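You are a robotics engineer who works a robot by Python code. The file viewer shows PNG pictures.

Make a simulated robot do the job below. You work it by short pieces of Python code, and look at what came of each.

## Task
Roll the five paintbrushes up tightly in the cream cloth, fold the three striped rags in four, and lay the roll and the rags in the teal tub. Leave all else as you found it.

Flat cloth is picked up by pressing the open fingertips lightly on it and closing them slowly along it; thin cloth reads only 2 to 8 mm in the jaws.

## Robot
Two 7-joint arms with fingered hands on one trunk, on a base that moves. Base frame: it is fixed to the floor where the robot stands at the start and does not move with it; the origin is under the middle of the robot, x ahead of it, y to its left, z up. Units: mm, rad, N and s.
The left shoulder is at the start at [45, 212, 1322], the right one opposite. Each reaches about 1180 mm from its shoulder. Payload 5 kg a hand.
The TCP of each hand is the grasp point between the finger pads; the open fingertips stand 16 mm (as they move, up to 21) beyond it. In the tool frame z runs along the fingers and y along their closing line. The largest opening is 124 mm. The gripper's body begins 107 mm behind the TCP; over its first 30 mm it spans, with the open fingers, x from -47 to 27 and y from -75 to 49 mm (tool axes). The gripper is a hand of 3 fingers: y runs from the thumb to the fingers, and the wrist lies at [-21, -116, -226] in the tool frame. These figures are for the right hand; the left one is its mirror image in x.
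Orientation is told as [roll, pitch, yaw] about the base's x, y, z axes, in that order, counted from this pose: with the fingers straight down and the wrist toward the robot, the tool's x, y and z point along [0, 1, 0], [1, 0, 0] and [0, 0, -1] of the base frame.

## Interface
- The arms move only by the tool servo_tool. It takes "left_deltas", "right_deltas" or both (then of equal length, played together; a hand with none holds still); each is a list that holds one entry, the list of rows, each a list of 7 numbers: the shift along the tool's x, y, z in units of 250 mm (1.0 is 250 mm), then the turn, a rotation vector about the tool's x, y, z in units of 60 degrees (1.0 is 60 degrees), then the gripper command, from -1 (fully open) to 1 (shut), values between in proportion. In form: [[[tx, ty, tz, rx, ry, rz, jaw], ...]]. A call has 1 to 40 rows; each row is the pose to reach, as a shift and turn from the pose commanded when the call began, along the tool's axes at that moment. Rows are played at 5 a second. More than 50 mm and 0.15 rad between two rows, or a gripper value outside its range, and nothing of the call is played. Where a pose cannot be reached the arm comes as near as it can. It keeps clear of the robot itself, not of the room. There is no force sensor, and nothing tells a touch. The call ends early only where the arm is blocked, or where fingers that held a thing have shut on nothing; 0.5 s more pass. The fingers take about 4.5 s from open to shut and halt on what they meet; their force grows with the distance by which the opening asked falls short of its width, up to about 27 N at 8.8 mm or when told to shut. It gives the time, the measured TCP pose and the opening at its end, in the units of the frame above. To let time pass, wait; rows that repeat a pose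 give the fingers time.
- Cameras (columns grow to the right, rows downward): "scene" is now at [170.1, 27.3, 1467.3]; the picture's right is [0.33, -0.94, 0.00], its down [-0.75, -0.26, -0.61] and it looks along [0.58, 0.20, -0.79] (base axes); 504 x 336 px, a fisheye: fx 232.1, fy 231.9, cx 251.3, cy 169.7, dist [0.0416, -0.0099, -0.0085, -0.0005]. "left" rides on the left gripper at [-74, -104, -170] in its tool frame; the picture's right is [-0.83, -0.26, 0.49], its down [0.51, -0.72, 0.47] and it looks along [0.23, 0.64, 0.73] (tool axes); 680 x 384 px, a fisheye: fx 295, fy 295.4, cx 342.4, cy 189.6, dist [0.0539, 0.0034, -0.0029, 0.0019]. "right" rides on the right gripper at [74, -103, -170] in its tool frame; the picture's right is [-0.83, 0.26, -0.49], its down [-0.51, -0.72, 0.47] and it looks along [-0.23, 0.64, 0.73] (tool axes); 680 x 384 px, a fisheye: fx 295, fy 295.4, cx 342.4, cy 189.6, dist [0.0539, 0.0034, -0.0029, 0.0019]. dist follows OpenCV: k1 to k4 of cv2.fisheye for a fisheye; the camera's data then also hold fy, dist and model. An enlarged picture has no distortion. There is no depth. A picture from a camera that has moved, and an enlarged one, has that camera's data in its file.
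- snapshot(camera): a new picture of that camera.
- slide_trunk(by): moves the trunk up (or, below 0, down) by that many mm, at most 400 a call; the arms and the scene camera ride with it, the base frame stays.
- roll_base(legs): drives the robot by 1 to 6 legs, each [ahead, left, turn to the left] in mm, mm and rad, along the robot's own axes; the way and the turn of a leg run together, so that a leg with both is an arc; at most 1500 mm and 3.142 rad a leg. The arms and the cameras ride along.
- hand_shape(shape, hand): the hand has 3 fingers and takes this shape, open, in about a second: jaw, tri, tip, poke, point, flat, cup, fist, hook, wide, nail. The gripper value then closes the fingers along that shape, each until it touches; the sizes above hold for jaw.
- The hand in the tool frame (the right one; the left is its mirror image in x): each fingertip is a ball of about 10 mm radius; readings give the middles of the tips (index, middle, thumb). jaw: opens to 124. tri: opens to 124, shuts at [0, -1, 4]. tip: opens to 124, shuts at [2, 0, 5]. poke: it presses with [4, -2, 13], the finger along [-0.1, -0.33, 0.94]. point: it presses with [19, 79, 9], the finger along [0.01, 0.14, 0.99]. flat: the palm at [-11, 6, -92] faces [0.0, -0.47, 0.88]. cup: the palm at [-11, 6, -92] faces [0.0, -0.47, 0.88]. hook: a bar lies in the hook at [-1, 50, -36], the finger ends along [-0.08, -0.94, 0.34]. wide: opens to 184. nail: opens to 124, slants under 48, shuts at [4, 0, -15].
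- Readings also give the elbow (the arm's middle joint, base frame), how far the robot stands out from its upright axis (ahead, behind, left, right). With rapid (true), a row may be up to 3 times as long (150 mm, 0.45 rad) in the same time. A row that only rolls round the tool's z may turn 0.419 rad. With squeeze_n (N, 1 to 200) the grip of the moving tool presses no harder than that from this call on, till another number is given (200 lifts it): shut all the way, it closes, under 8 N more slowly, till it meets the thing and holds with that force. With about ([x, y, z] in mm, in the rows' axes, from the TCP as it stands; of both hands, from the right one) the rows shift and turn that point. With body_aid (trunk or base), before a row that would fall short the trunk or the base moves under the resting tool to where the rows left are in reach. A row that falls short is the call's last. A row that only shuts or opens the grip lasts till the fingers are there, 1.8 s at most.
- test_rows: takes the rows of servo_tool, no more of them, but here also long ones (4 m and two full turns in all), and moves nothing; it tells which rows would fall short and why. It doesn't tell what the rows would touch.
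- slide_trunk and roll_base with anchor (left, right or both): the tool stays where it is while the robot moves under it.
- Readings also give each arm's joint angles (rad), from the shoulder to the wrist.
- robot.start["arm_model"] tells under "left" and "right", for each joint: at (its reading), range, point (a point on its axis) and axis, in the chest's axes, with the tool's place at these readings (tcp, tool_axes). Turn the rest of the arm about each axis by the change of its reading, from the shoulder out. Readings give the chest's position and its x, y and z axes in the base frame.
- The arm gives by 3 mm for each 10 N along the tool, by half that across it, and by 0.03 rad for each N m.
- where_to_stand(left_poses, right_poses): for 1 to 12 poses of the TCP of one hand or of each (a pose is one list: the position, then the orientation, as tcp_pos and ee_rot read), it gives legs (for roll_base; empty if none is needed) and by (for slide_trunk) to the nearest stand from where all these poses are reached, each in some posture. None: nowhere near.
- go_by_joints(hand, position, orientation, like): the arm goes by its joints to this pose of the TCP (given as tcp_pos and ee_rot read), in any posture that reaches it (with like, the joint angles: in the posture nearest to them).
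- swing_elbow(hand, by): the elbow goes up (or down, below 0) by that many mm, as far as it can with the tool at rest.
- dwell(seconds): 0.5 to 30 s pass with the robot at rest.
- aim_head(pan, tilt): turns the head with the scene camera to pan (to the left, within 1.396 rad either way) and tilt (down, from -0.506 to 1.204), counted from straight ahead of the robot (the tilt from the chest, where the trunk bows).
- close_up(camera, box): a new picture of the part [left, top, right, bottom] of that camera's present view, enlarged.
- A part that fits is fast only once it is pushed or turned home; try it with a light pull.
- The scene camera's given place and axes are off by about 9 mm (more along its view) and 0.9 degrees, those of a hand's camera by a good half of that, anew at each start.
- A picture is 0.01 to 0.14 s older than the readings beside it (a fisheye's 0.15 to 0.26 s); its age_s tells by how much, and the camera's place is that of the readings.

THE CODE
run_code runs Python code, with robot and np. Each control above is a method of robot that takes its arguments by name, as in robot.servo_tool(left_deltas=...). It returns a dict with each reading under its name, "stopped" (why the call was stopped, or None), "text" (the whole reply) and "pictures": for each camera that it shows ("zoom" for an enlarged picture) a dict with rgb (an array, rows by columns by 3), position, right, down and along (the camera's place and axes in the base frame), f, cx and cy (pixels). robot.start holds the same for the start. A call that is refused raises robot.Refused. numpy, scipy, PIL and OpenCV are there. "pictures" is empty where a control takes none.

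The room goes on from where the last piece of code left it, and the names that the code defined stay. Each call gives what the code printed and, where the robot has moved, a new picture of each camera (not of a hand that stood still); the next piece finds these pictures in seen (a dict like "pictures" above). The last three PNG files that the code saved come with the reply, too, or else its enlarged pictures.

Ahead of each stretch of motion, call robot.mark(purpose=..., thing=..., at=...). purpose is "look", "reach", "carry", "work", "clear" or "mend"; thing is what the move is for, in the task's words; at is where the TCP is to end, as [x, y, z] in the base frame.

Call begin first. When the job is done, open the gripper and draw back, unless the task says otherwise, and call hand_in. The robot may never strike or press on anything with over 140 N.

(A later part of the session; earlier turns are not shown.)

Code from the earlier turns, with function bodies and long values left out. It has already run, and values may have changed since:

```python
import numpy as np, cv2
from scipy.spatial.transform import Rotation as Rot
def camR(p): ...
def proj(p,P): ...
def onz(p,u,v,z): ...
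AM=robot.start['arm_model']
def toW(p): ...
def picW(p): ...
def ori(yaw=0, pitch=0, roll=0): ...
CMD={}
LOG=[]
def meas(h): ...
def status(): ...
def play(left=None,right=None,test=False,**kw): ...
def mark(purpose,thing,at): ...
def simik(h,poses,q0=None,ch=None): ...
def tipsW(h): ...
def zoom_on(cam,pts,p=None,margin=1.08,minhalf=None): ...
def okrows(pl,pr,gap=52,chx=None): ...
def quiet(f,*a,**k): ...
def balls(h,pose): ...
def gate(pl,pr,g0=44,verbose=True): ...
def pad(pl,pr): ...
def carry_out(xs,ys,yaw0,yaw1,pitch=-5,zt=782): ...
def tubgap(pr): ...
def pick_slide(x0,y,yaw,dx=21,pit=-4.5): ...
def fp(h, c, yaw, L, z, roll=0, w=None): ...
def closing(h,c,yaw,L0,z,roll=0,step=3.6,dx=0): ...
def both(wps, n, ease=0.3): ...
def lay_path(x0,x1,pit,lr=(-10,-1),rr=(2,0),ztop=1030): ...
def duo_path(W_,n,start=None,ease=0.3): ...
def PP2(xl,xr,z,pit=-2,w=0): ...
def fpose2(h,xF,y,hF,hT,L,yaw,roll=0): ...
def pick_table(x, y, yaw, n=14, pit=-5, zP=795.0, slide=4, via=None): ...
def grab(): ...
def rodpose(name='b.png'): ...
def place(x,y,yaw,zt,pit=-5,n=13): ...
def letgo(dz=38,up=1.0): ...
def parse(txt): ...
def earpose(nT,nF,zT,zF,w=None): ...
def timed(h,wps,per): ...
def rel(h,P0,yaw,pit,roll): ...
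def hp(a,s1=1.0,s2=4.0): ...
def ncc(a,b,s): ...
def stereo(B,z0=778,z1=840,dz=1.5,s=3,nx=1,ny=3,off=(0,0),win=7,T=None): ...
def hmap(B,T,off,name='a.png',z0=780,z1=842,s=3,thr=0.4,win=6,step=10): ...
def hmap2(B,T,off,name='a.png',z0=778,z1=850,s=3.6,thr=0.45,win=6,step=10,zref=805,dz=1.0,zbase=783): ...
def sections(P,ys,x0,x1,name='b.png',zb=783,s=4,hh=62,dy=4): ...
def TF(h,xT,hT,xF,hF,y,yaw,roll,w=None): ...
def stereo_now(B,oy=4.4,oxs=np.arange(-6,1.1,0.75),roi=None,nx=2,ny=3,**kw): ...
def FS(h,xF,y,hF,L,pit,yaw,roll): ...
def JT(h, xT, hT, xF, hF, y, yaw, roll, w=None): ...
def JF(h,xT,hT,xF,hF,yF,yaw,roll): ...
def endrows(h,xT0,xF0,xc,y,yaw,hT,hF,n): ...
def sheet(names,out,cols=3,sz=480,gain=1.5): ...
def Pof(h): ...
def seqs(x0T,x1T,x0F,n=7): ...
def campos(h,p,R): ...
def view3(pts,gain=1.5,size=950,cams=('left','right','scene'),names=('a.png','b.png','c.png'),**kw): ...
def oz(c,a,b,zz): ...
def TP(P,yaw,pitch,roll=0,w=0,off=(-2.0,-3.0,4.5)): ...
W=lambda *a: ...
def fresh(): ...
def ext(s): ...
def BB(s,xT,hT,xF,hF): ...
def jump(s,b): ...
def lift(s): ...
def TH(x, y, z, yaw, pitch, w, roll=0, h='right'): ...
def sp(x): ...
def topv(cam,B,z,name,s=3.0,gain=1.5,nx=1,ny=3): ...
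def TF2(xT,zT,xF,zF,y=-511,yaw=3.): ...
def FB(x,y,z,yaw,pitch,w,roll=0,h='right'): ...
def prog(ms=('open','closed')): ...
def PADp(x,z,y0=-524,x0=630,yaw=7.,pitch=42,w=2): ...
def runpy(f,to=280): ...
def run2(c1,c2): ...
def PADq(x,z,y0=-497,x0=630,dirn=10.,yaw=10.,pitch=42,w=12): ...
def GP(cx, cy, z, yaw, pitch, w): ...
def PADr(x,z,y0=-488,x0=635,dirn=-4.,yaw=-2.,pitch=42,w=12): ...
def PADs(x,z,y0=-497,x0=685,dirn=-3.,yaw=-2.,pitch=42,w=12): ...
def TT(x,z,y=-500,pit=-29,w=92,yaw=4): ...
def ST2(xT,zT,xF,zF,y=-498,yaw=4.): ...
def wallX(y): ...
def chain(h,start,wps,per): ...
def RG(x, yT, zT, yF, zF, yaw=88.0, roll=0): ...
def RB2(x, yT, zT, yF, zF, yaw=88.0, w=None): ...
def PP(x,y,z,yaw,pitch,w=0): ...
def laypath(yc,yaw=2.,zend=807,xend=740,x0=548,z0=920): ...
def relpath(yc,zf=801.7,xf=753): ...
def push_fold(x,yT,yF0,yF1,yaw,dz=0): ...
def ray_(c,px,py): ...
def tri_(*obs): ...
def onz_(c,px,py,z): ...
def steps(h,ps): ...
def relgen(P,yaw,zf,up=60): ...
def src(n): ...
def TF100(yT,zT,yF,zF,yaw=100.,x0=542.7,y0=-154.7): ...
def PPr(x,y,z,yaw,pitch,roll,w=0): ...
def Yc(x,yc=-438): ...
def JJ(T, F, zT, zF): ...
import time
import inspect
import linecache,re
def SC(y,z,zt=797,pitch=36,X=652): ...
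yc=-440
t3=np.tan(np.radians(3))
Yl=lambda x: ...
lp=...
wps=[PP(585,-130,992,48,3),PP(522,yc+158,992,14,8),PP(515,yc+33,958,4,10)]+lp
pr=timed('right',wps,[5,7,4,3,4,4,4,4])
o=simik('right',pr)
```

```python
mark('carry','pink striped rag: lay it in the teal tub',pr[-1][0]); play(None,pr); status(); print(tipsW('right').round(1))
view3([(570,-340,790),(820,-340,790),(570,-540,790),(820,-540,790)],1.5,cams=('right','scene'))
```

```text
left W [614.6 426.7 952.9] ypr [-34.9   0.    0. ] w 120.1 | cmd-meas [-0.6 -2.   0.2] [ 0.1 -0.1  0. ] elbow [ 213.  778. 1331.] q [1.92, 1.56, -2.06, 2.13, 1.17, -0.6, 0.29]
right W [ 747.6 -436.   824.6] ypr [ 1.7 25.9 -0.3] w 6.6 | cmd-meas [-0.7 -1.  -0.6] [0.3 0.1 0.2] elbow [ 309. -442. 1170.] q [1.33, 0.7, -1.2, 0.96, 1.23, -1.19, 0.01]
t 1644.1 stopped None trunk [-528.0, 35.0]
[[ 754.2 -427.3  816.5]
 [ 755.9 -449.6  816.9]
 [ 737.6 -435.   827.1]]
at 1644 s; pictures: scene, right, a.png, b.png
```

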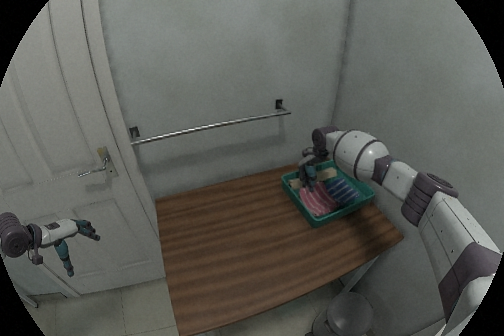

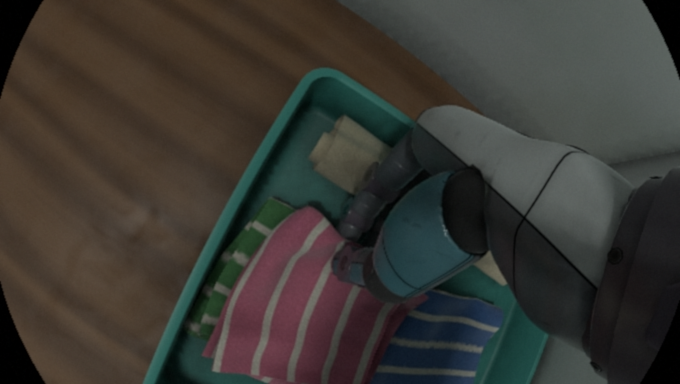

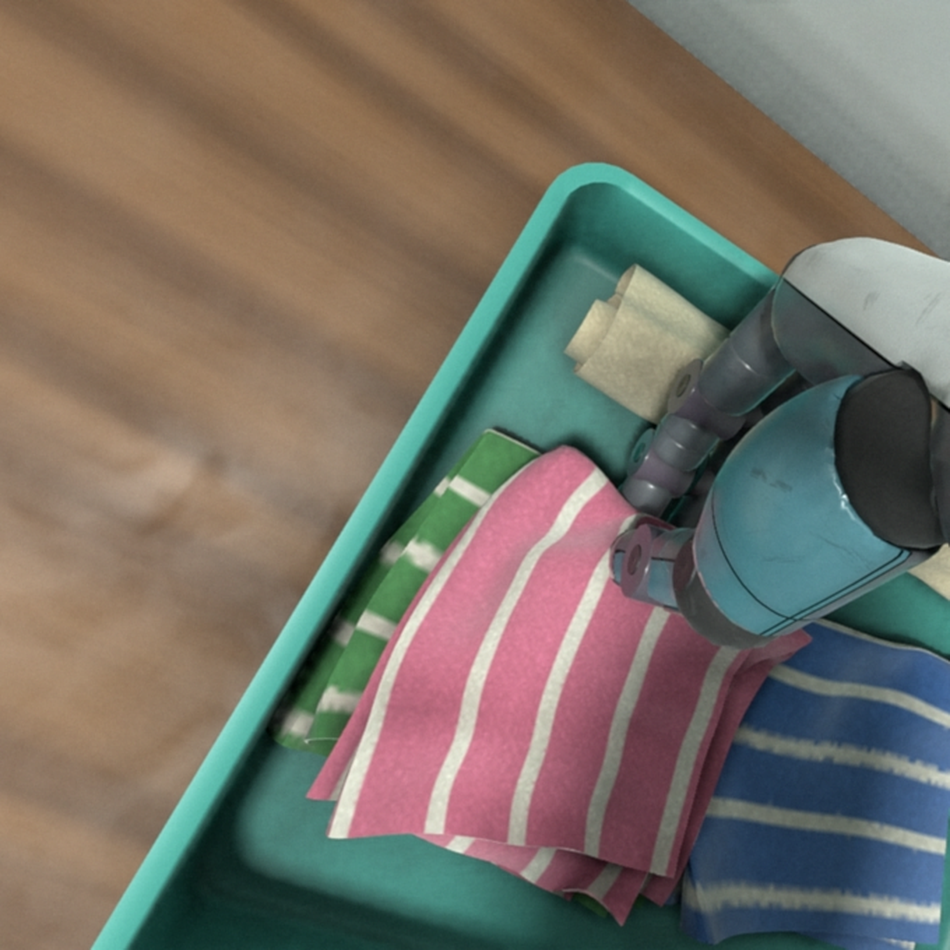

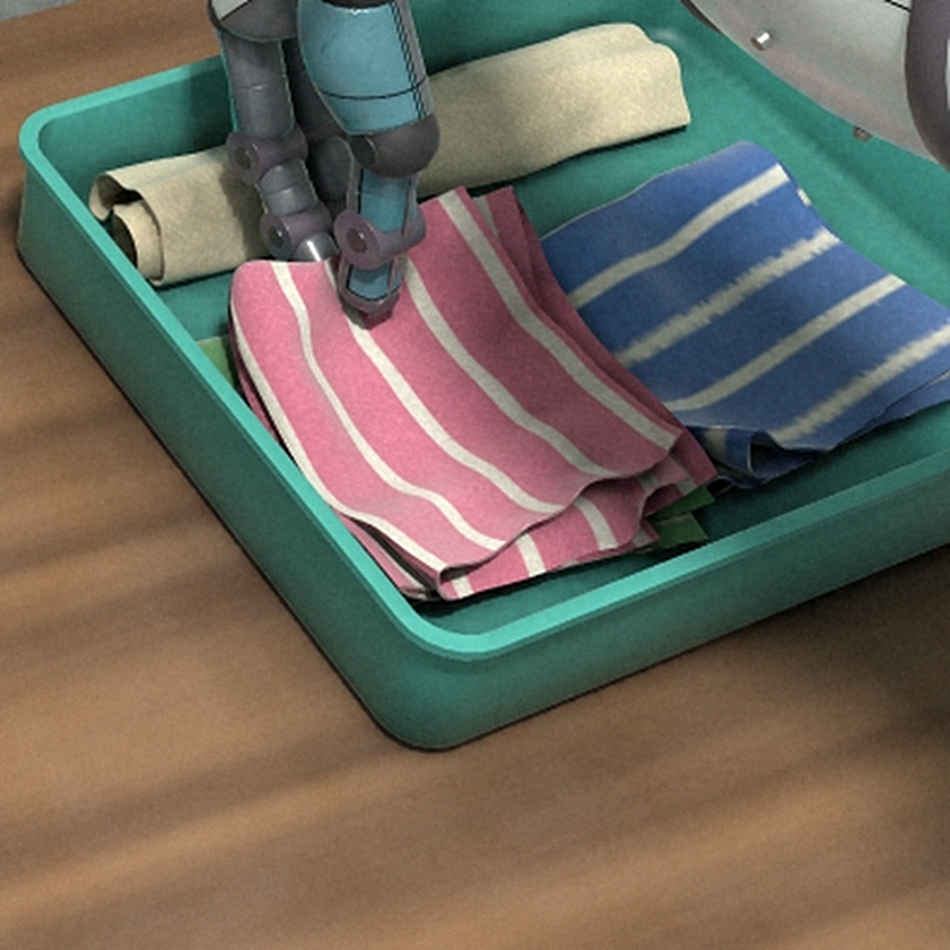

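```python
CMD['right'][2]=7
rp=[FB(757,-438,815,2,24,20),FB(765,-438,820,2,16,32),FB(770,-437,836,2,9,44),FB(765,-430,878,2,4,56)]
wps=rp+[GP(700,-360,975,-5,2,88),GP(620,-220,1040,-12,2,120)]
pr=timed('right',wps,[3,3,3,3,6,7]); print(len(pr),steps('right',pr)); print([tuple(np.round(balls('right',p)[2,[0,2]]).astype(int).tolist()) for p in pr[:14]])
if gate([tuple(CMD['left'])],pr):
    mark('clear','pink striped rag',pr[-1][0]); play(None,pr); status(); time.sleep(1.0)
    view3([(570,-340,790),(860,-340,790),(570,-680,790),(860,-680,790)],1.5,cams=('scene','right'))
    topv('scene',(560,880,-700,-320),800,'c.png',s=2.8)
```

```text
25 (26, 0.052)
[(728, 829), (724, 831), (720, 832), (718, 834), (716, 834), (714, 836), (713, 837), (710, 841), (706, 847), (701, 857), (695, 870), (688, 884), (682, 900), (676, 916)]
left err 0.0 margin [1.04, 1.01, 0.5, 0.38, 1.7, 1.4, 2.7] elbowY 777.0 wristY 508.0 max dw 0
right err 0.2 margin [1.65, 1.11, 1.37, 0.39, 1.63, 0.57, 1.94] elbowY -535.0 wristY -459.0 max dw 5.3
camgap 560 | hgap 538 arm 645 cab 399 -> True
left W [614.6 426.7 952.7] ypr [-34.9   0.    0. ] w 120.1 | cmd-meas [-0.6 -2.   0.4] [ 0.1 -0.1  0. ] elbow [ 214.  778. 1332.] q [1.92, 1.55, -2.07, 2.13, 1.17, -0.6, 0.29]
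right W [ 621.2 -217.2 1043.8] ypr [-12.2   2.    0. ] w 114.3 | cmd-meas [-0.6 -1.2  0.2] [-0.  -0.   0.2] elbow [ 201. -524. 1209.] q [1.27, 0.99, -1.07, 2.12, 0.8, -1.44, 1.07]
t 1649.6 stopped None trunk [-528.0, 35.0]
at 1650 s; pictures: scene, right, a.png, b.png, c.png
```

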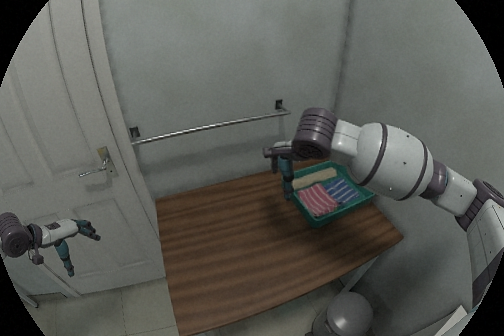

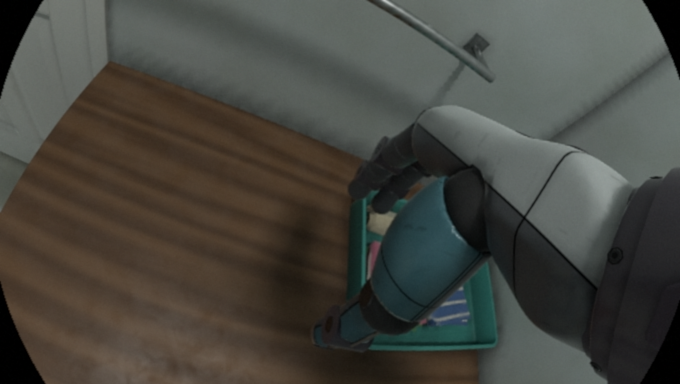

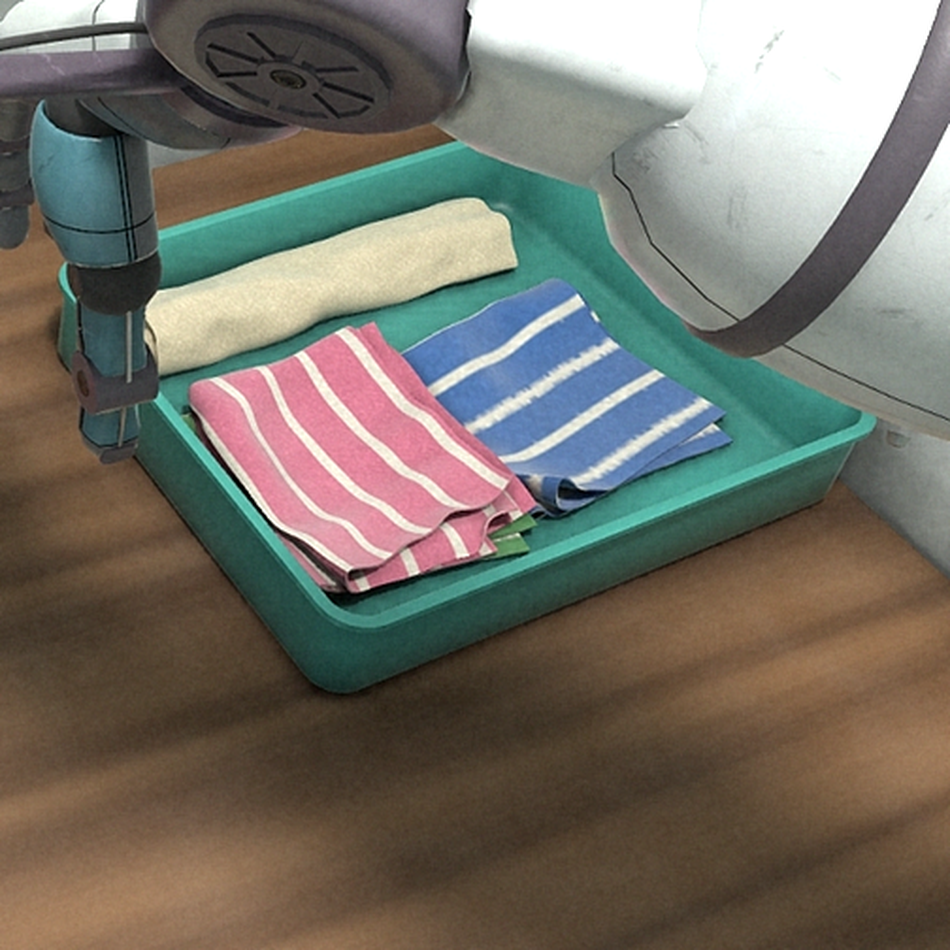

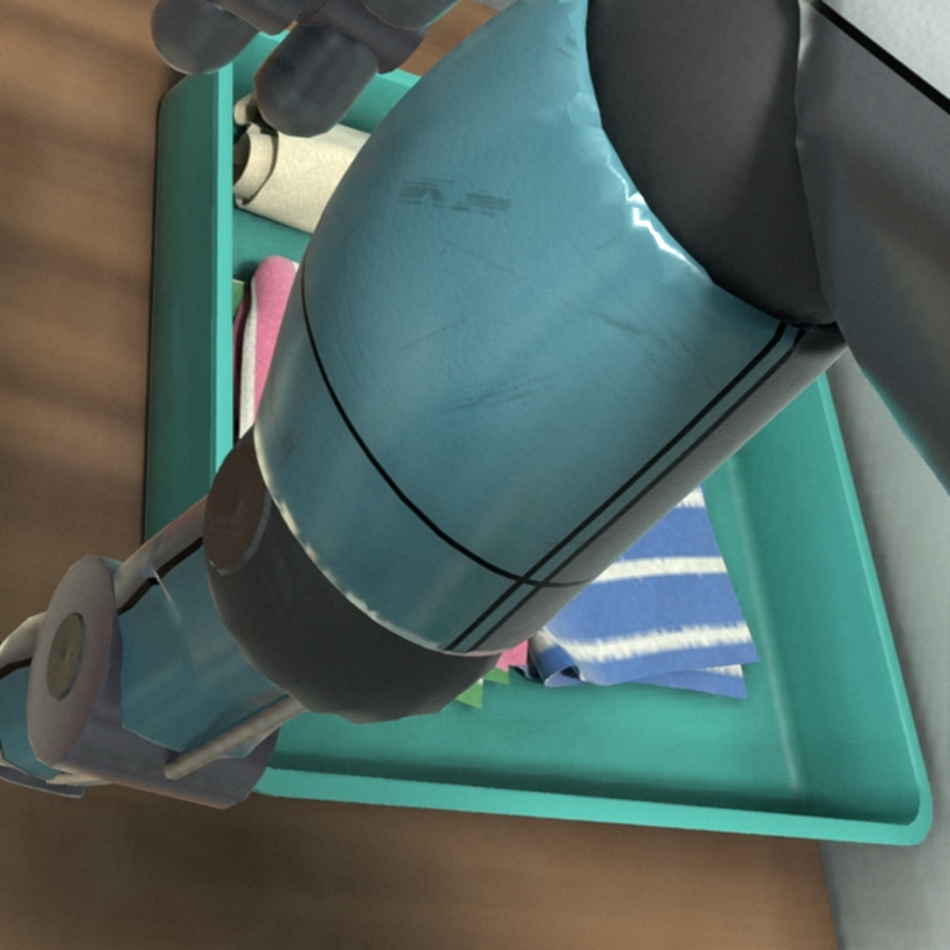

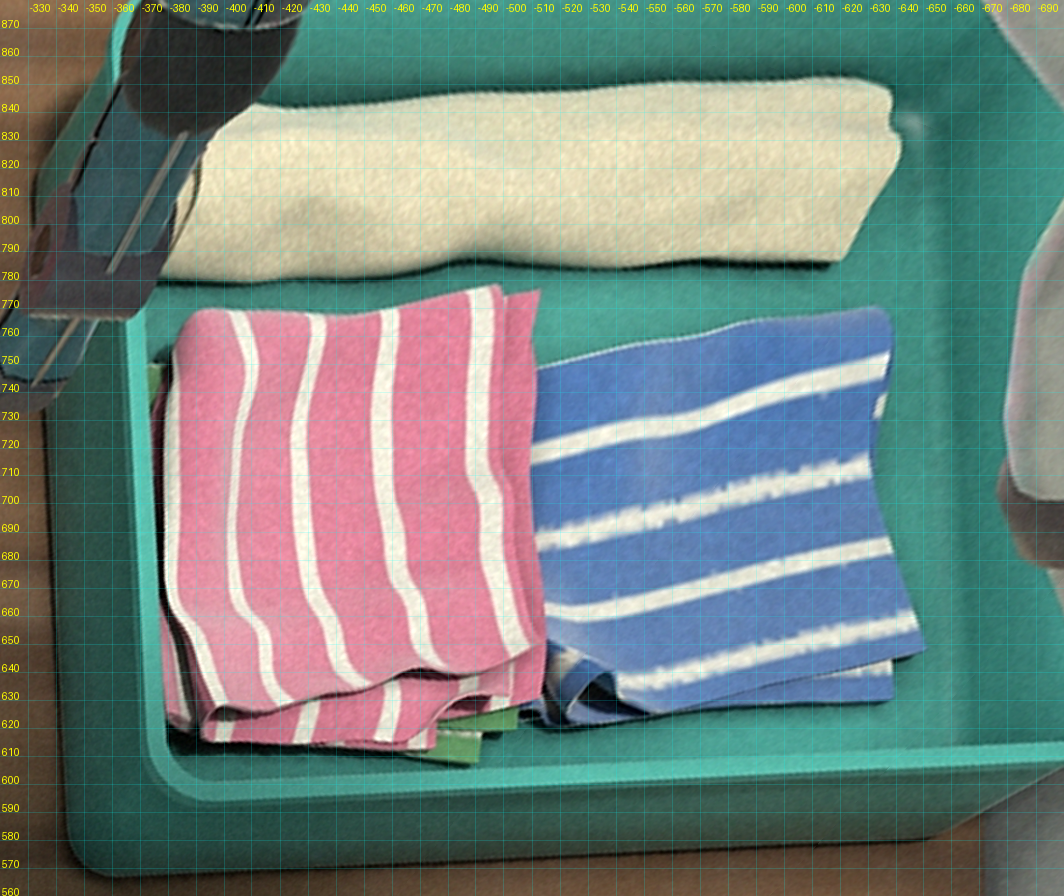

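```python
from PIL import Image
im=robot.start['pictures']['scene']['rgb']; Image.fromarray(im).resize((1512,1008),Image.LANCZOS).save('a.png')
r=robot.snapshot(camera='scene'); Image.fromarray(r['pictures']['scene']['rgb']).resize((1512,1008),Image.LANCZOS).save('b.png')
print({k:v for k,v in r.items() if k not in ('pictures','text')}.keys()); print(r['text'][:1500])
```

```text
dict_keys(['stopped', 'taken'])
taken
at 1650 s; pictures: a.png, b.png
```

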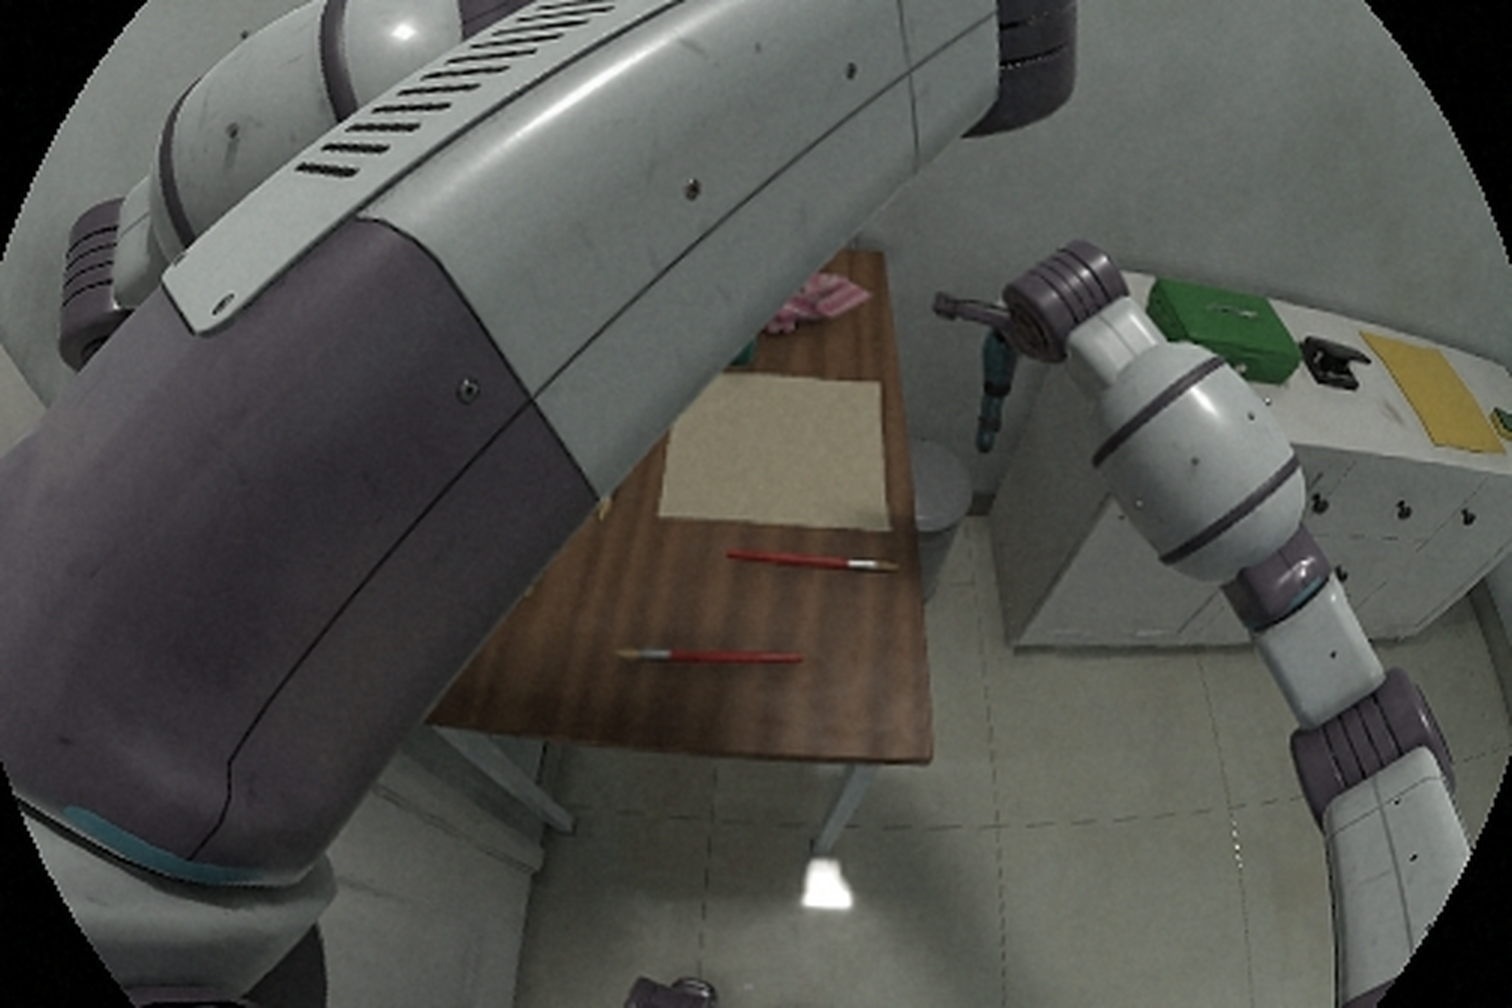

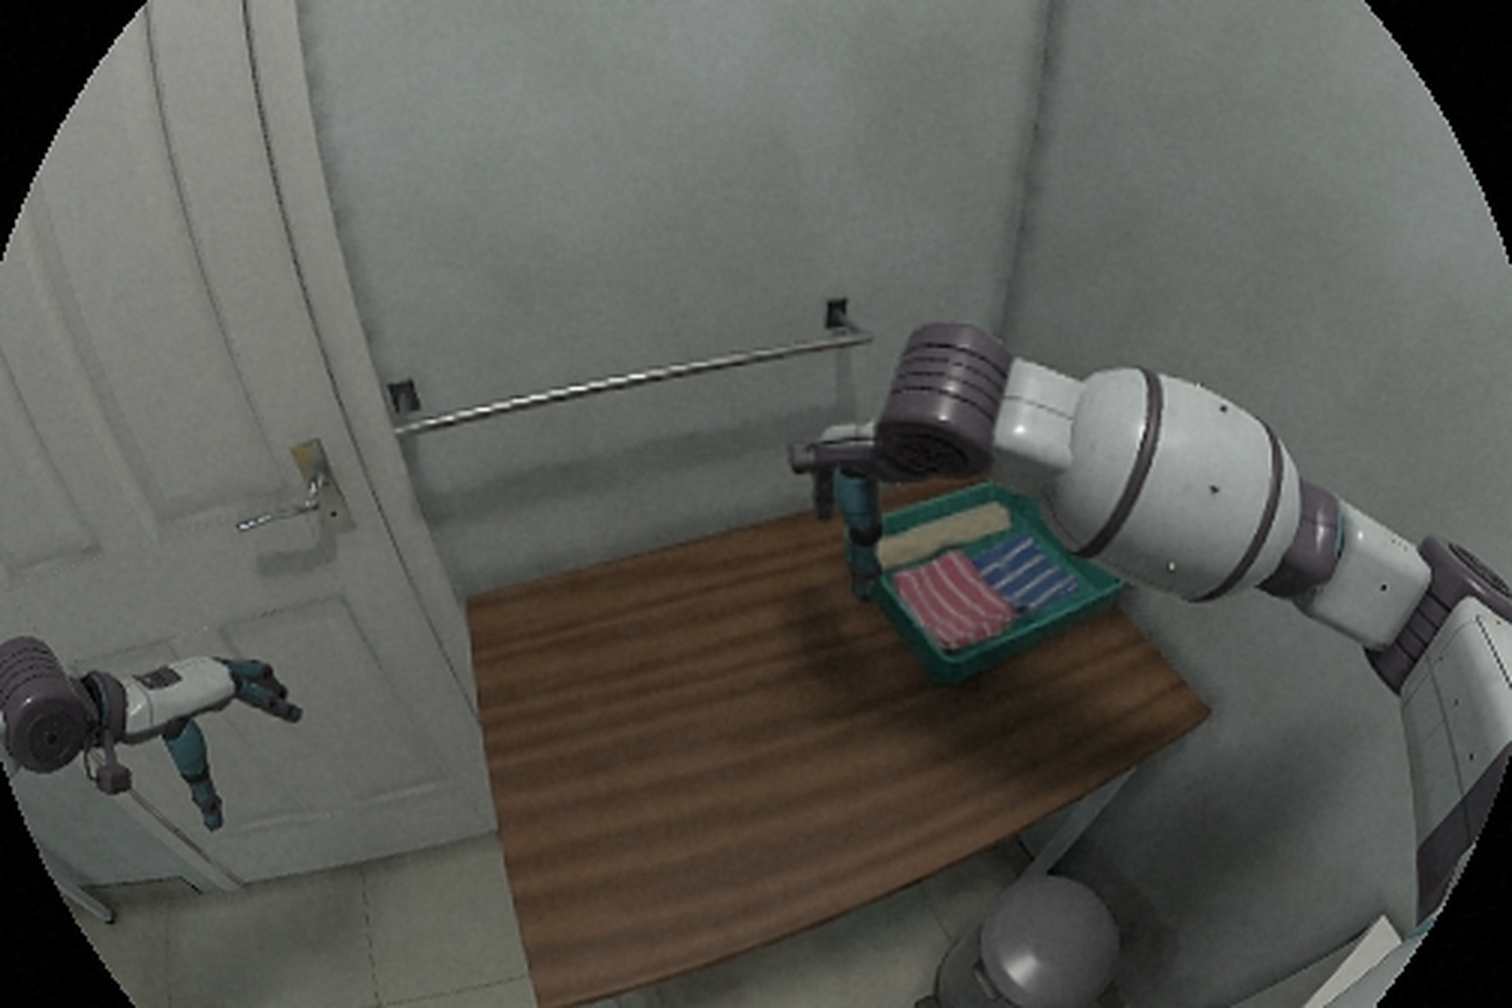

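```python
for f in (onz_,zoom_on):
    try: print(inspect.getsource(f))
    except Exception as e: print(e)
P=r['pictures']['scene']; print({k:(np.round(v,2).tolist() if k!='rgb' and not isinstance(v,str) else '') for k,v in P.items()})
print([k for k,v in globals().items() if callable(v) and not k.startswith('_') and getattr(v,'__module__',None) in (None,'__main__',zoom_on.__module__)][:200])
o=simik('right',[tuple(CMD['right'])]); print(np.round(o[0][1]))
```

```text
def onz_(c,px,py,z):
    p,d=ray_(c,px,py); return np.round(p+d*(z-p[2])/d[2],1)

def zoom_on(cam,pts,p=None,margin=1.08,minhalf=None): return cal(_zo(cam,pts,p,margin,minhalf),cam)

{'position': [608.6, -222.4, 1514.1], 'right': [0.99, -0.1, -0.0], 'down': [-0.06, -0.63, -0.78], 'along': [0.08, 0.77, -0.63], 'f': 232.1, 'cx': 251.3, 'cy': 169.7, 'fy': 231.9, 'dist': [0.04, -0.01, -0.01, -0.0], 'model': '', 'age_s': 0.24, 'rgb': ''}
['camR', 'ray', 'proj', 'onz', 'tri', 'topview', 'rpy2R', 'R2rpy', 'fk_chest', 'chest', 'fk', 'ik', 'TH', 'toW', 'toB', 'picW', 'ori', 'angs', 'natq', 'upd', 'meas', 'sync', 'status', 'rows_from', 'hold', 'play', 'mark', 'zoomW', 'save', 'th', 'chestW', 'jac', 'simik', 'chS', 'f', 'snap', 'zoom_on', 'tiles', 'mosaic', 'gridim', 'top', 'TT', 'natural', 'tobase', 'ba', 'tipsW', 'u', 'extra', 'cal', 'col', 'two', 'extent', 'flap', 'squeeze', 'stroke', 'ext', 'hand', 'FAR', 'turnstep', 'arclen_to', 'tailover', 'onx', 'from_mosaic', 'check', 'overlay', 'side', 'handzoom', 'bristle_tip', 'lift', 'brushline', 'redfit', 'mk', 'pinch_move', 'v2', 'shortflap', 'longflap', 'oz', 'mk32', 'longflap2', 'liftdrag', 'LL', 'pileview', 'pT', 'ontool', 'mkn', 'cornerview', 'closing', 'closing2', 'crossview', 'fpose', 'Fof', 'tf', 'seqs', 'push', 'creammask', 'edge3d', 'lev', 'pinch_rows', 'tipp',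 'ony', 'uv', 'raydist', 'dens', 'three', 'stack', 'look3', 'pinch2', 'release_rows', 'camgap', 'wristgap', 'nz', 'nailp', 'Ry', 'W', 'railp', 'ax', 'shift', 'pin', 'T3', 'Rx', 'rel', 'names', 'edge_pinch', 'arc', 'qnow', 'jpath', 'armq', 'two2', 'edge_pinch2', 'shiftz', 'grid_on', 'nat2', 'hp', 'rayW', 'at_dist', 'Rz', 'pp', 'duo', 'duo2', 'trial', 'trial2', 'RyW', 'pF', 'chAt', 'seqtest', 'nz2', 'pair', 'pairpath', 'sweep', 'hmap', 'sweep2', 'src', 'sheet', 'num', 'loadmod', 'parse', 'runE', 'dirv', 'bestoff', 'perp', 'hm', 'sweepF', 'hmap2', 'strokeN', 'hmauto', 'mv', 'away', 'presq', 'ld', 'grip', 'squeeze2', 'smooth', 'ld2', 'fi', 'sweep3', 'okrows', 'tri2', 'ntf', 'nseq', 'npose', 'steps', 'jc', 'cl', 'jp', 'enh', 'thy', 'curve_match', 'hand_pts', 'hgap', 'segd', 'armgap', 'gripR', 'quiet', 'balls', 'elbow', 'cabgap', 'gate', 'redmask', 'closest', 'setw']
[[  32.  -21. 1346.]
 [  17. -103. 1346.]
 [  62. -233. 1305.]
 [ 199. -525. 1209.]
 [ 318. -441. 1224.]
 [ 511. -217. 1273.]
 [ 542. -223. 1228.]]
at 1650 s; pictures: none, as the robot has not moved
```

```python
S0=picW(robot.start['pictures']['scene']); Pn=picW(P)
print('head',np.round(Pn['position']),np.round(Pn['along'],2))
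for n,(a,b,z) in {'box base near-right':(1285,383,860),'box top':(1220,308,940),'punch':(1333,365,875),'sheet c1':(1362,331,860),'sheet c2':(1438,448,860),'cab corner':(1122,272,860)}.items():
    q=onz(S0,a/3,b/3,z); d=q-Pn['position']; print(n,np.round(q),'az',round(np.degrees(np.arctan2(d[1],d[0]))),'el',round(np.degrees(np.arctan2(d[2],np.hypot(*d[:2])))),'at Y=-150:',np.round(Pn['position']+d*(-150-Pn['position'][1])/d[1]))
```

```text
head [ 182.   64. 1514.] [ 0.7 -0.3 -0.6]
box base near-right [-285. -369.  860.] az -137 el -46 at Y=-150: [ -49. -150. 1191.]
box top [-133. -432.  940.] az -123 el -44 at Y=-150: [  46. -150. 1266.]
punch [-429. -426.  875.] az -141 el -39 at Y=-150: [ -85. -150. 1235.]
sheet c1 [-641. -591.  860.] az -142 el -32 at Y=-150: [ -87. -150. 1301.]
sheet c2 [-642. -267.  860.] az -158 el -36 at Y=-150: [-350. -150. 1092.]
cab corner [ -51. -628.  860.] az -109 el -42 at Y=-150: [ 110. -150. 1312.]
at 1650 s; pictures: none, as the robot has not moved
```

```python
print(type(LOG),len(LOG)); print(str(LOG[-1])[:600] if len(LOG) else '')
for z in (860,900,940,980):
    print(z,[np.round(onz(S0,a/3,b/3,z)[:2]).tolist() for a,b in ((1160,281),(1266,296),(1299,350),(1285,383),(1148,305))])
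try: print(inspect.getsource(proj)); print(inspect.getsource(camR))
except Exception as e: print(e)
z=robot.start['pictures']['scene']['rgb'][80:140,370:460]; Image.fromarray(z).resize((1080,720),Image.LANCZOS).save('a.png')
```

```text
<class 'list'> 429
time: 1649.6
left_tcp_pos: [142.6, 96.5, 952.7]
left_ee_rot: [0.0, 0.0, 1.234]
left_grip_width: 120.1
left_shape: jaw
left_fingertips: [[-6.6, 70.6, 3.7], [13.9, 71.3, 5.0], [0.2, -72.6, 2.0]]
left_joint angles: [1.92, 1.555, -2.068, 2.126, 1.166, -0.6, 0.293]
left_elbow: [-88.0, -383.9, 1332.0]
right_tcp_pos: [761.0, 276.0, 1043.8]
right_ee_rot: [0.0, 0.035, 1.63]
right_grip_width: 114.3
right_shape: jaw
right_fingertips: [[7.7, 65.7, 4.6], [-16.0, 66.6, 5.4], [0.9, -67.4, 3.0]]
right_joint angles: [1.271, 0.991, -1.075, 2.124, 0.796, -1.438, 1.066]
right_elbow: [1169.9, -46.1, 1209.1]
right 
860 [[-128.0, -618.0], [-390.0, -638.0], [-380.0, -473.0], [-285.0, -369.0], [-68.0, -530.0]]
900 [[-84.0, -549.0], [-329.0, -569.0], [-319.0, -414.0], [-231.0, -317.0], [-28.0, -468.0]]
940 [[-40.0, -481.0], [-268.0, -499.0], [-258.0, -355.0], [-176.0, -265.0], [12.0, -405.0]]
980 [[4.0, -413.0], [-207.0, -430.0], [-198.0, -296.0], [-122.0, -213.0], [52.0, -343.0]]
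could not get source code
at 1650 s; pictures: a.png
```

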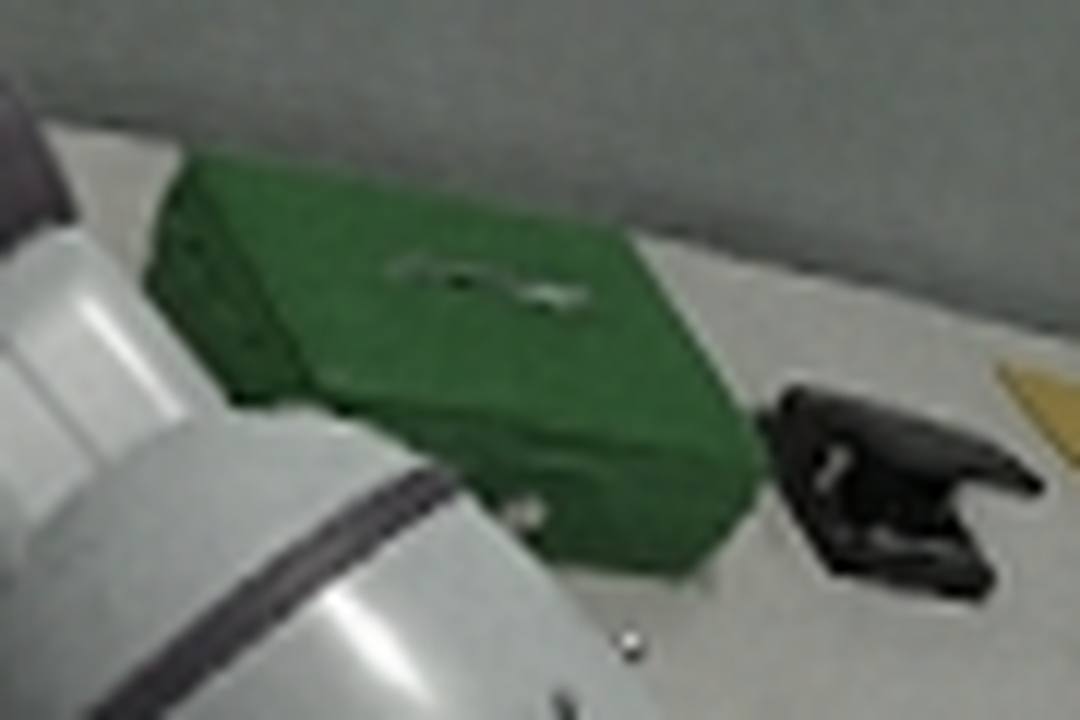

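```python
import ast
rows=[]
for t in LOG:
    t=str(t); m=re.search(r'right_elbow: (\[[^\]]*\])',t); tm=re.search(r'time: ([\d.]+)',t)
    if m:
        e=toW(np.array(ast.literal_eval(m.group(1))))
        lo=np.array([-290,-528,860]); hi=np.array([-68,-362,928]); d=np.linalg.norm(np.maximum(np.maximum(lo-e,e-hi),0))
        rows.append((round(d),float(tm.group(1)),np.round(e).tolist()))
rows.sort(); print(rows[:10])
# the box's corners in the right camera at the pose of t=1615
print([k for k in ('CAL','camR','proj','ray','picW','tobase') if k in globals()])
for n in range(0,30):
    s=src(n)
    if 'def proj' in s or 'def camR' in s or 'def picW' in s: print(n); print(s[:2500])
```

```text
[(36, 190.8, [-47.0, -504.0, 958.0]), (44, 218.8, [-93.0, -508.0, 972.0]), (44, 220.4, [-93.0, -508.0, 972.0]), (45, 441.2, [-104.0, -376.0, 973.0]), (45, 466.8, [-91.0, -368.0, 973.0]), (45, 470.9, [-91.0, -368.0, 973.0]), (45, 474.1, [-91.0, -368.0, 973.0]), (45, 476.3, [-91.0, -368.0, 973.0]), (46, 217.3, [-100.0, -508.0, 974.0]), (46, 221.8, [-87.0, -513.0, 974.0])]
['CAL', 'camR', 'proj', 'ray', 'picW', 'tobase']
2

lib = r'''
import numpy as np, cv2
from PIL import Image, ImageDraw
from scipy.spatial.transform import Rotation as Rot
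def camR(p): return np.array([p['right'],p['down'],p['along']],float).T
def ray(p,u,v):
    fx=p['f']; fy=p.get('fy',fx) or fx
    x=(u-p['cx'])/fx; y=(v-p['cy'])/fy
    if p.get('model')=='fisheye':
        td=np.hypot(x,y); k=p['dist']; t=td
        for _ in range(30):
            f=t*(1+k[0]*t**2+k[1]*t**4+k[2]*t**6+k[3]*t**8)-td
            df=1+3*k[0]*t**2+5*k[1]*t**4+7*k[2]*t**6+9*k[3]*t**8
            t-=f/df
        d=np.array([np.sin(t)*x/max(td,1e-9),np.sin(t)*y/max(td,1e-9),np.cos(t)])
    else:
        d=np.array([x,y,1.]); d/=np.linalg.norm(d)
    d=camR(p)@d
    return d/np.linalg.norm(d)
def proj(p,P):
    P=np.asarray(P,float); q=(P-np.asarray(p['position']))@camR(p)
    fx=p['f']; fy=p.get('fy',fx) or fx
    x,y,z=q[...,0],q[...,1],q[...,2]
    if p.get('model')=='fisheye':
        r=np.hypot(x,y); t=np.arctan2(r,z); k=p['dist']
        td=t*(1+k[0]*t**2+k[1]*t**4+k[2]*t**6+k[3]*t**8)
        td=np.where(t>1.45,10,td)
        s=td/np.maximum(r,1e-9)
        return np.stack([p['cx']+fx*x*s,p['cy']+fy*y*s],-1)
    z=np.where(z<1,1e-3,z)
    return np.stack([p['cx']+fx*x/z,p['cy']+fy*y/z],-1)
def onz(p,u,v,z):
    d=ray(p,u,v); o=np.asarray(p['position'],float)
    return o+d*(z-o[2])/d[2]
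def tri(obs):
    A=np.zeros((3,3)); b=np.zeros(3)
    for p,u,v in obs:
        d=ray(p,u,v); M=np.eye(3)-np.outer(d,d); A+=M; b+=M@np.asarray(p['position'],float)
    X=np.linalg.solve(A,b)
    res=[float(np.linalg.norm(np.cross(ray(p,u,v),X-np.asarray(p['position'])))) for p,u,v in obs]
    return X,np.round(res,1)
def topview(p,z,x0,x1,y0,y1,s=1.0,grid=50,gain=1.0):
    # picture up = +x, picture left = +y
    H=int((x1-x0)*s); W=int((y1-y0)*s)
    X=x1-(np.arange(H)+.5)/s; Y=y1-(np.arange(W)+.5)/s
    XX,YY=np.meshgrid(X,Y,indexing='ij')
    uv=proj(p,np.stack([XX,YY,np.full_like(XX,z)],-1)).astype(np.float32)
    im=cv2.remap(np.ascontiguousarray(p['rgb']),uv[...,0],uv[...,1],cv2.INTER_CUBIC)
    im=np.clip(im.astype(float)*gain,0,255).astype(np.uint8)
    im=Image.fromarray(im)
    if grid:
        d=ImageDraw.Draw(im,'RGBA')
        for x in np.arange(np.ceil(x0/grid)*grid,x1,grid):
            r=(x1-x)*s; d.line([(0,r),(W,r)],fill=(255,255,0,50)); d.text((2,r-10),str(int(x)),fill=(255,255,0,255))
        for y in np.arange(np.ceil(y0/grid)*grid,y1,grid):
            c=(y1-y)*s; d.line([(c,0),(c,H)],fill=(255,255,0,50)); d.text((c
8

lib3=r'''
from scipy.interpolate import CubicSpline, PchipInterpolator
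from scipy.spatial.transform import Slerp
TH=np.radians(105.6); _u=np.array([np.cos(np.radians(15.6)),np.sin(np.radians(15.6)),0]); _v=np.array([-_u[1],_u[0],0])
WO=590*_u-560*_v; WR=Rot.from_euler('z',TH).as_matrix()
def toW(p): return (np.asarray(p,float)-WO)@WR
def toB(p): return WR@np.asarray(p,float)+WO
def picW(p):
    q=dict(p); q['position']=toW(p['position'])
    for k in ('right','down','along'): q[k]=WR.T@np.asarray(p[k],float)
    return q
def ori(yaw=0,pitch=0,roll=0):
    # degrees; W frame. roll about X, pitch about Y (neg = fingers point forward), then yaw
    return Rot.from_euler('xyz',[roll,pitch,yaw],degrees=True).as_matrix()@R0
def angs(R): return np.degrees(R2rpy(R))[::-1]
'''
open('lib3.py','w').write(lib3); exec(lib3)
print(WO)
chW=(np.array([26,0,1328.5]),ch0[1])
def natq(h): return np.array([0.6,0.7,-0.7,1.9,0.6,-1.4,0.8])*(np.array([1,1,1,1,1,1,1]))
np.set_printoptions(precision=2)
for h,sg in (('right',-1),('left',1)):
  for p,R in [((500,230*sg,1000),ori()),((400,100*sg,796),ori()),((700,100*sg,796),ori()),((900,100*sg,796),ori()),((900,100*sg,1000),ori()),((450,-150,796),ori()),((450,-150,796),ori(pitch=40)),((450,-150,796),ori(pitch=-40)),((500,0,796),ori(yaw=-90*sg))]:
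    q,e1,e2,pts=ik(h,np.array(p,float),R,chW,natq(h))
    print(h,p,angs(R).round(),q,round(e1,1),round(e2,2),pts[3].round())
at 1650 s; pictures: none, as the robot has not moved
```

```python
rr=robot.snapshot(camera='right'); Pc=picW(rr['pictures']['right'])
pm_,Rm=meas('right')[:2]
def camat(p,R):
    q=dict(Pc); D=R@Rm.T; q['position']=p+D@(Pc['position']-pm_)
    for k in ('right','down','along'): q[k]=D@Pc[k]
    return q
box=np.array([[-68,-528,860],[-68,-528,925],[-68,-362,860],[-68,-362,925],[-290,-365,860],[-290,-365,925],[-290,-528,925],[-37,-640,860],[-37,-335,860],[-429,-426,875]],float)
print(np.round(proj(camat(np.array([581.7,-23.2,807.7]),ori(-89.8,29.1,0.3)),box)))
print(np.round(proj(camat(np.array([600.7,-230.2,1087.2]),ori(-81.8,35.8,0.2)),box)))
print('now',np.round(proj(Pc,box)))
```

```text
[[688. 162.]
 [714. 159.]
 [685. 227.]
 [714. 227.]
 [696. 264.]
 [720. 265.]
 [724. 207.]
 [684. 117.]
 [681. 233.]
 [708. 262.]]
[[585. 273.]
 [605. 279.]
 [554. 328.]
 [574. 338.]
 [579. 353.]
 [597. 363.]
 [623. 313.]
 [598. 232.]
 [544. 333.]
 [604. 352.]]
now [[ 771. 3112.]
 [ 902. 3090.]
 [ 236. 3142.]
 [ 361. 3144.]
 [ 195. 3140.]
 [ 293. 3143.]
 [ 730. 3118.]
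 [ 464.  644.]
 [ 146. 3137.]
 [ 342. 3144.]]
at 1650 s; pictures: none, as the robot has not moved
```

```python
pts=np.array([[-68,-528,925],[-68,-362,860],[-290,-365,860],[-290,-528,925],[-429,-426,875],[-37,-680,860]],float)
def free(uv):
    x,y=uv[:,0],uv[:,1]
    return ((x>25)&(y>12)&(y<372)&((x<300)|((x<620)&(y<95)))&(np.hypot(x-342,y-190)<335)).all()
res=[]
R_now=CMD['right'][1]
for pos in ((560,-200,1060),(480,-230,1050),(450,-120,1050)):
  for yw in range(-150,181,15):
    for pt in (-40,-25,-10,5,20):
      for rl in (-60,-45,-30,-15,0,15,30,45,60):
        R=ori(yw,pt,rl); uv=proj(camat(np.array(pos,float),R),pts)
        if free(uv): res.append((round(np.degrees(Rot.from_matrix(R_now.T@R).magnitude())),pos,yw,pt,rl))
res.sort(); print(len(res))
shown=0
for ang,pos,yw,pt,rl in res:
    tgt=(np.array(pos,float),ori(yw,pt,rl),120)
    pr=timed('right',[tgt],[max(8,int(ang/7.5)+1)])
    ok,txt=quiet(okrows,None,pr)
    if ok:
        print(ang,pos,yw,pt,rl,txt.strip()); shown+=1
        if shown>=6: break
```

```text
222
115 (560, -200, 1060) 105 20 45 right err 0.0 margin [1.35, 1.05, 1.09, 0.42, 0.83, 0.06, 2.07] elbowY -529.0 wristY -288.0 max dw 0.0
120 (480, -230, 1050) 105 5 45 right err 0.0 margin [1.55, 1.23, 1.29, 0.41, 0.72, 0.04, 2.07] elbowY -542.0 wristY -339.0 max dw 0.0
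128 (560, -200, 1060) 120 20 60 right err 0.0 margin [1.09, 0.87, 0.54, 0.43, 0.57, 0.04, 2.05] elbowY -527.0 wristY -283.0 max dw 0.0
129 (560, -200, 1060) 120 20 30 right err 0.0 margin [1.41, 1.09, 1.22, 0.41, 1.04, 0.05, 2.0] elbowY -530.0 wristY -270.0 max dw 0.0
133 (480, -230, 1050) 120 5 45 right err 0.0 margin [1.3, 1.18, 0.92, 0.41, 0.68, 0.06, 1.96] elbowY -539.0 wristY -323.0 max dw 0.0
135 (480, -230, 1050) 120 5 60 right err 0.0 margin [1.1, 1.04, 0.51, 0.42, 0.45, 0.06, 1.93] elbowY -536.0 wristY -327.0 max dw 0.0
at 1650 s; pictures: none, as the robot has not moved
```

```python
res=[]
for pos in ((560,-120,960),(620,-100,980),(520,-160,940),(560,-40,990)):
  for yw in range(90,151,10):
    for pt in (-20,-10,0,10,20,30):
      for rl in (15,25,35,45,55):
        R=ori(yw,pt,rl); uv=proj(camat(np.array(pos,float),R),pts)
        if free(uv): res.append((round(np.degrees(Rot.from_matrix(R_now.T@R).magnitude())),pos,yw,pt,rl,int(uv[:,0].min())))
res.sort(); print(len(res)); shown=0
for ang,pos,yw,pt,rl,xm in res[:60]:
    tgt=(np.array(pos,float),ori(yw,pt,rl),120)
    pr=timed('right',[tgt],[max(8,int(ang/7.5)+1)])
    o=simik('right',pr); q=np.array([k[0] for k in o]); rg=np.array(AM['right']['range']); mg=np.minimum(q-rg[:,0],rg[:,1]-q).min(0)
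    if mg.min()>0.2 and max(k[2] for k in o)<1:
        print(ang,pos,yw,pt,rl,xm,mg.round(2).tolist(),np.round(o[-1][1][3]).tolist(),np.round(o[-1][1][5]).tolist()); shown+=1
        if shown>=10: break
```

```text
234
at 1650 s; pictures: none, as the robot has not moved
```

```python
out=[]
for ang,pos,yw,pt,rl,xm in res[::2]:
    tgt=(np.array(pos,float),ori(yw,pt,rl),120)
    pr=timed('right',[tgt],[max(8,int(ang/7.5)+1)])
    o=simik('right',pr); q=np.array([k[0] for k in o]); rg=np.array(AM['right']['range']); mg=np.minimum(q-rg[:,0],rg[:,1]-q).min(0)
    out.append((round(float(mg.min()),2),ang,pos,yw,pt,rl,xm,mg.round(2).tolist(),round(max(k[2] for k in o),1),np.round(o[-1][1][3]).tolist()))
out.sort(reverse=True)
for x in out[:8]: print(x)
```

```text
(0.06, 167, (560, -40, 990), 150, -20, 25, 39, [1.29, 0.73, 0.76, 0.4, 0.49, 0.06, 1.28], np.float64(0.0), [448.0, -301.0, 1270.0])
(0.06, 164, (560, -40, 990), 150, -10, 25, 43, [1.37, 0.77, 0.95, 0.4, 0.72, 0.06, 1.43], np.float64(0.0), [433.0, -319.0, 1241.0])
(0.06, 163, (560, -40, 990), 150, 0, 55, 140, [1.1, 0.45, 0.32, 0.42, 0.44, 0.06, 1.51], np.float64(0.0), [490.0, -184.0, 1343.0])
(0.06, 145, (560, -40, 990), 140, 20, 55, 113, [1.25, 0.61, 0.69, 0.42, 0.8, 0.06, 2.01], np.float64(0.0), [469.0, -251.0, 1285.0])
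(0.06, 137, (560, -120, 960), 130, 20, 55, 101, [1.32, 0.76, 0.75, 0.42, 0.85, 0.06, 2.02], np.float64(0.0), [438.0, -316.0, 1255.0])
(0.06, 128, (560, -120, 960), 120, 20, 55, 83, [1.39, 0.81, 0.87, 0.42, 0.84, 0.06, 2.06], np.float64(0.0), [423.0, -333.0, 1231.0])
(0.06, 124, (560, -40, 990), 120, 30, 55, 82, [1.37, 0.7, 0.91, 0.42, 0.9, 0.06, 2.06], np.float64(0.0), [447.0, -287.0, 1238.0])
(0.06, 124, (560, -120, 960), 110, 10, 55, 62, [1.47, 0.85, 1.01, 0.42, 0.74, 0.06, 2.06], np.float64(0.0), [402.0, -350.0, 1201.0])
at 1650 s; pictures: none, as the robot has not moved
```

```python
out=[]
for ang,pos,yw,pt,rl,xm in res[:80]:
    if xm<45: continue
    pos=np.array(pos,float); mid=((pos+CMD['right'][0])/2,ori((yw-12)/2,pt*0.3+4,-4),120)
    pr=timed('right',[mid,(pos,ori(yw,pt,rl),120)],[9,13])
    o=simik('right',pr); q=np.array([k[0] for k in o]); rg=np.array(AM['right']['range']); mg=np.minimum(q-rg[:,0],rg[:,1]-q).min(0)
    out.append((round(float(mg.min()),2),ang,pos.tolist(),yw,pt,rl,xm,mg.round(2).tolist(),steps('right',pr),np.round(o[-1][1][3]).tolist()))
out.sort(reverse=True)
for x in out[:8]: print(x)
```

```text
(0.07, 137, [560.0, -40.0, 990.0], 120, 0, 55, 59, [1.35, 0.7, 0.79, 0.37, 0.5, 0.07, 1.99], (12, 0.136), [448.0, -288.0, 1244.0])
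(0.07, 137, [520.0, -160.0, 940.0], 120, 0, 55, 66, [1.39, 0.89, 0.75, 0.37, 0.6, 0.07, 1.86], (9, 0.136), [400.0, -369.0, 1231.0])
(0.06, 137, [520.0, -160.0, 940.0], 130, 20, 55, 101, [1.39, 0.88, 0.81, 0.39, 0.93, 0.06, 2.05], (9, 0.148), [403.0, -364.0, 1233.0])
(0.06, 132, [560.0, -120.0, 960.0], 120, 10, 55, 79, [1.36, 0.8, 0.8, 0.39, 0.69, 0.06, 2.0], (8, 0.137), [427.0, -329.0, 1239.0])
(0.06, 128, [520.0, -160.0, 940.0], 120, 20, 45, 46, [1.55, 0.98, 1.11, 0.39, 1.07, 0.06, 2.07], (9, 0.138), [359.0, -398.0, 1184.0])
(0.06, 124, [620.0, -100.0, 980.0], 110, 10, 55, 64, [1.33, 0.69, 0.78, 0.4, 0.58, 0.06, 2.01], (8, 0.127), [450.0, -286.0, 1250.0])
(0.06, 120, [560.0, -120.0, 960.0], 110, 20, 55, 67, [1.47, 0.85, 1.02, 0.39, 0.86, 0.06, 2.05], (8, 0.128), [403.0, -349.0, 1202.0])
(0.06, 116, [620.0, -100.0, 980.0], 110, 30, 55, 74, [1.34, 0.7, 0.87, 0.4, 0.87, 0.06, 2.06], (8, 0.13), [449.0, -288.0, 1247.0])
at 1650 s; pictures: none, as the robot has not moved
```

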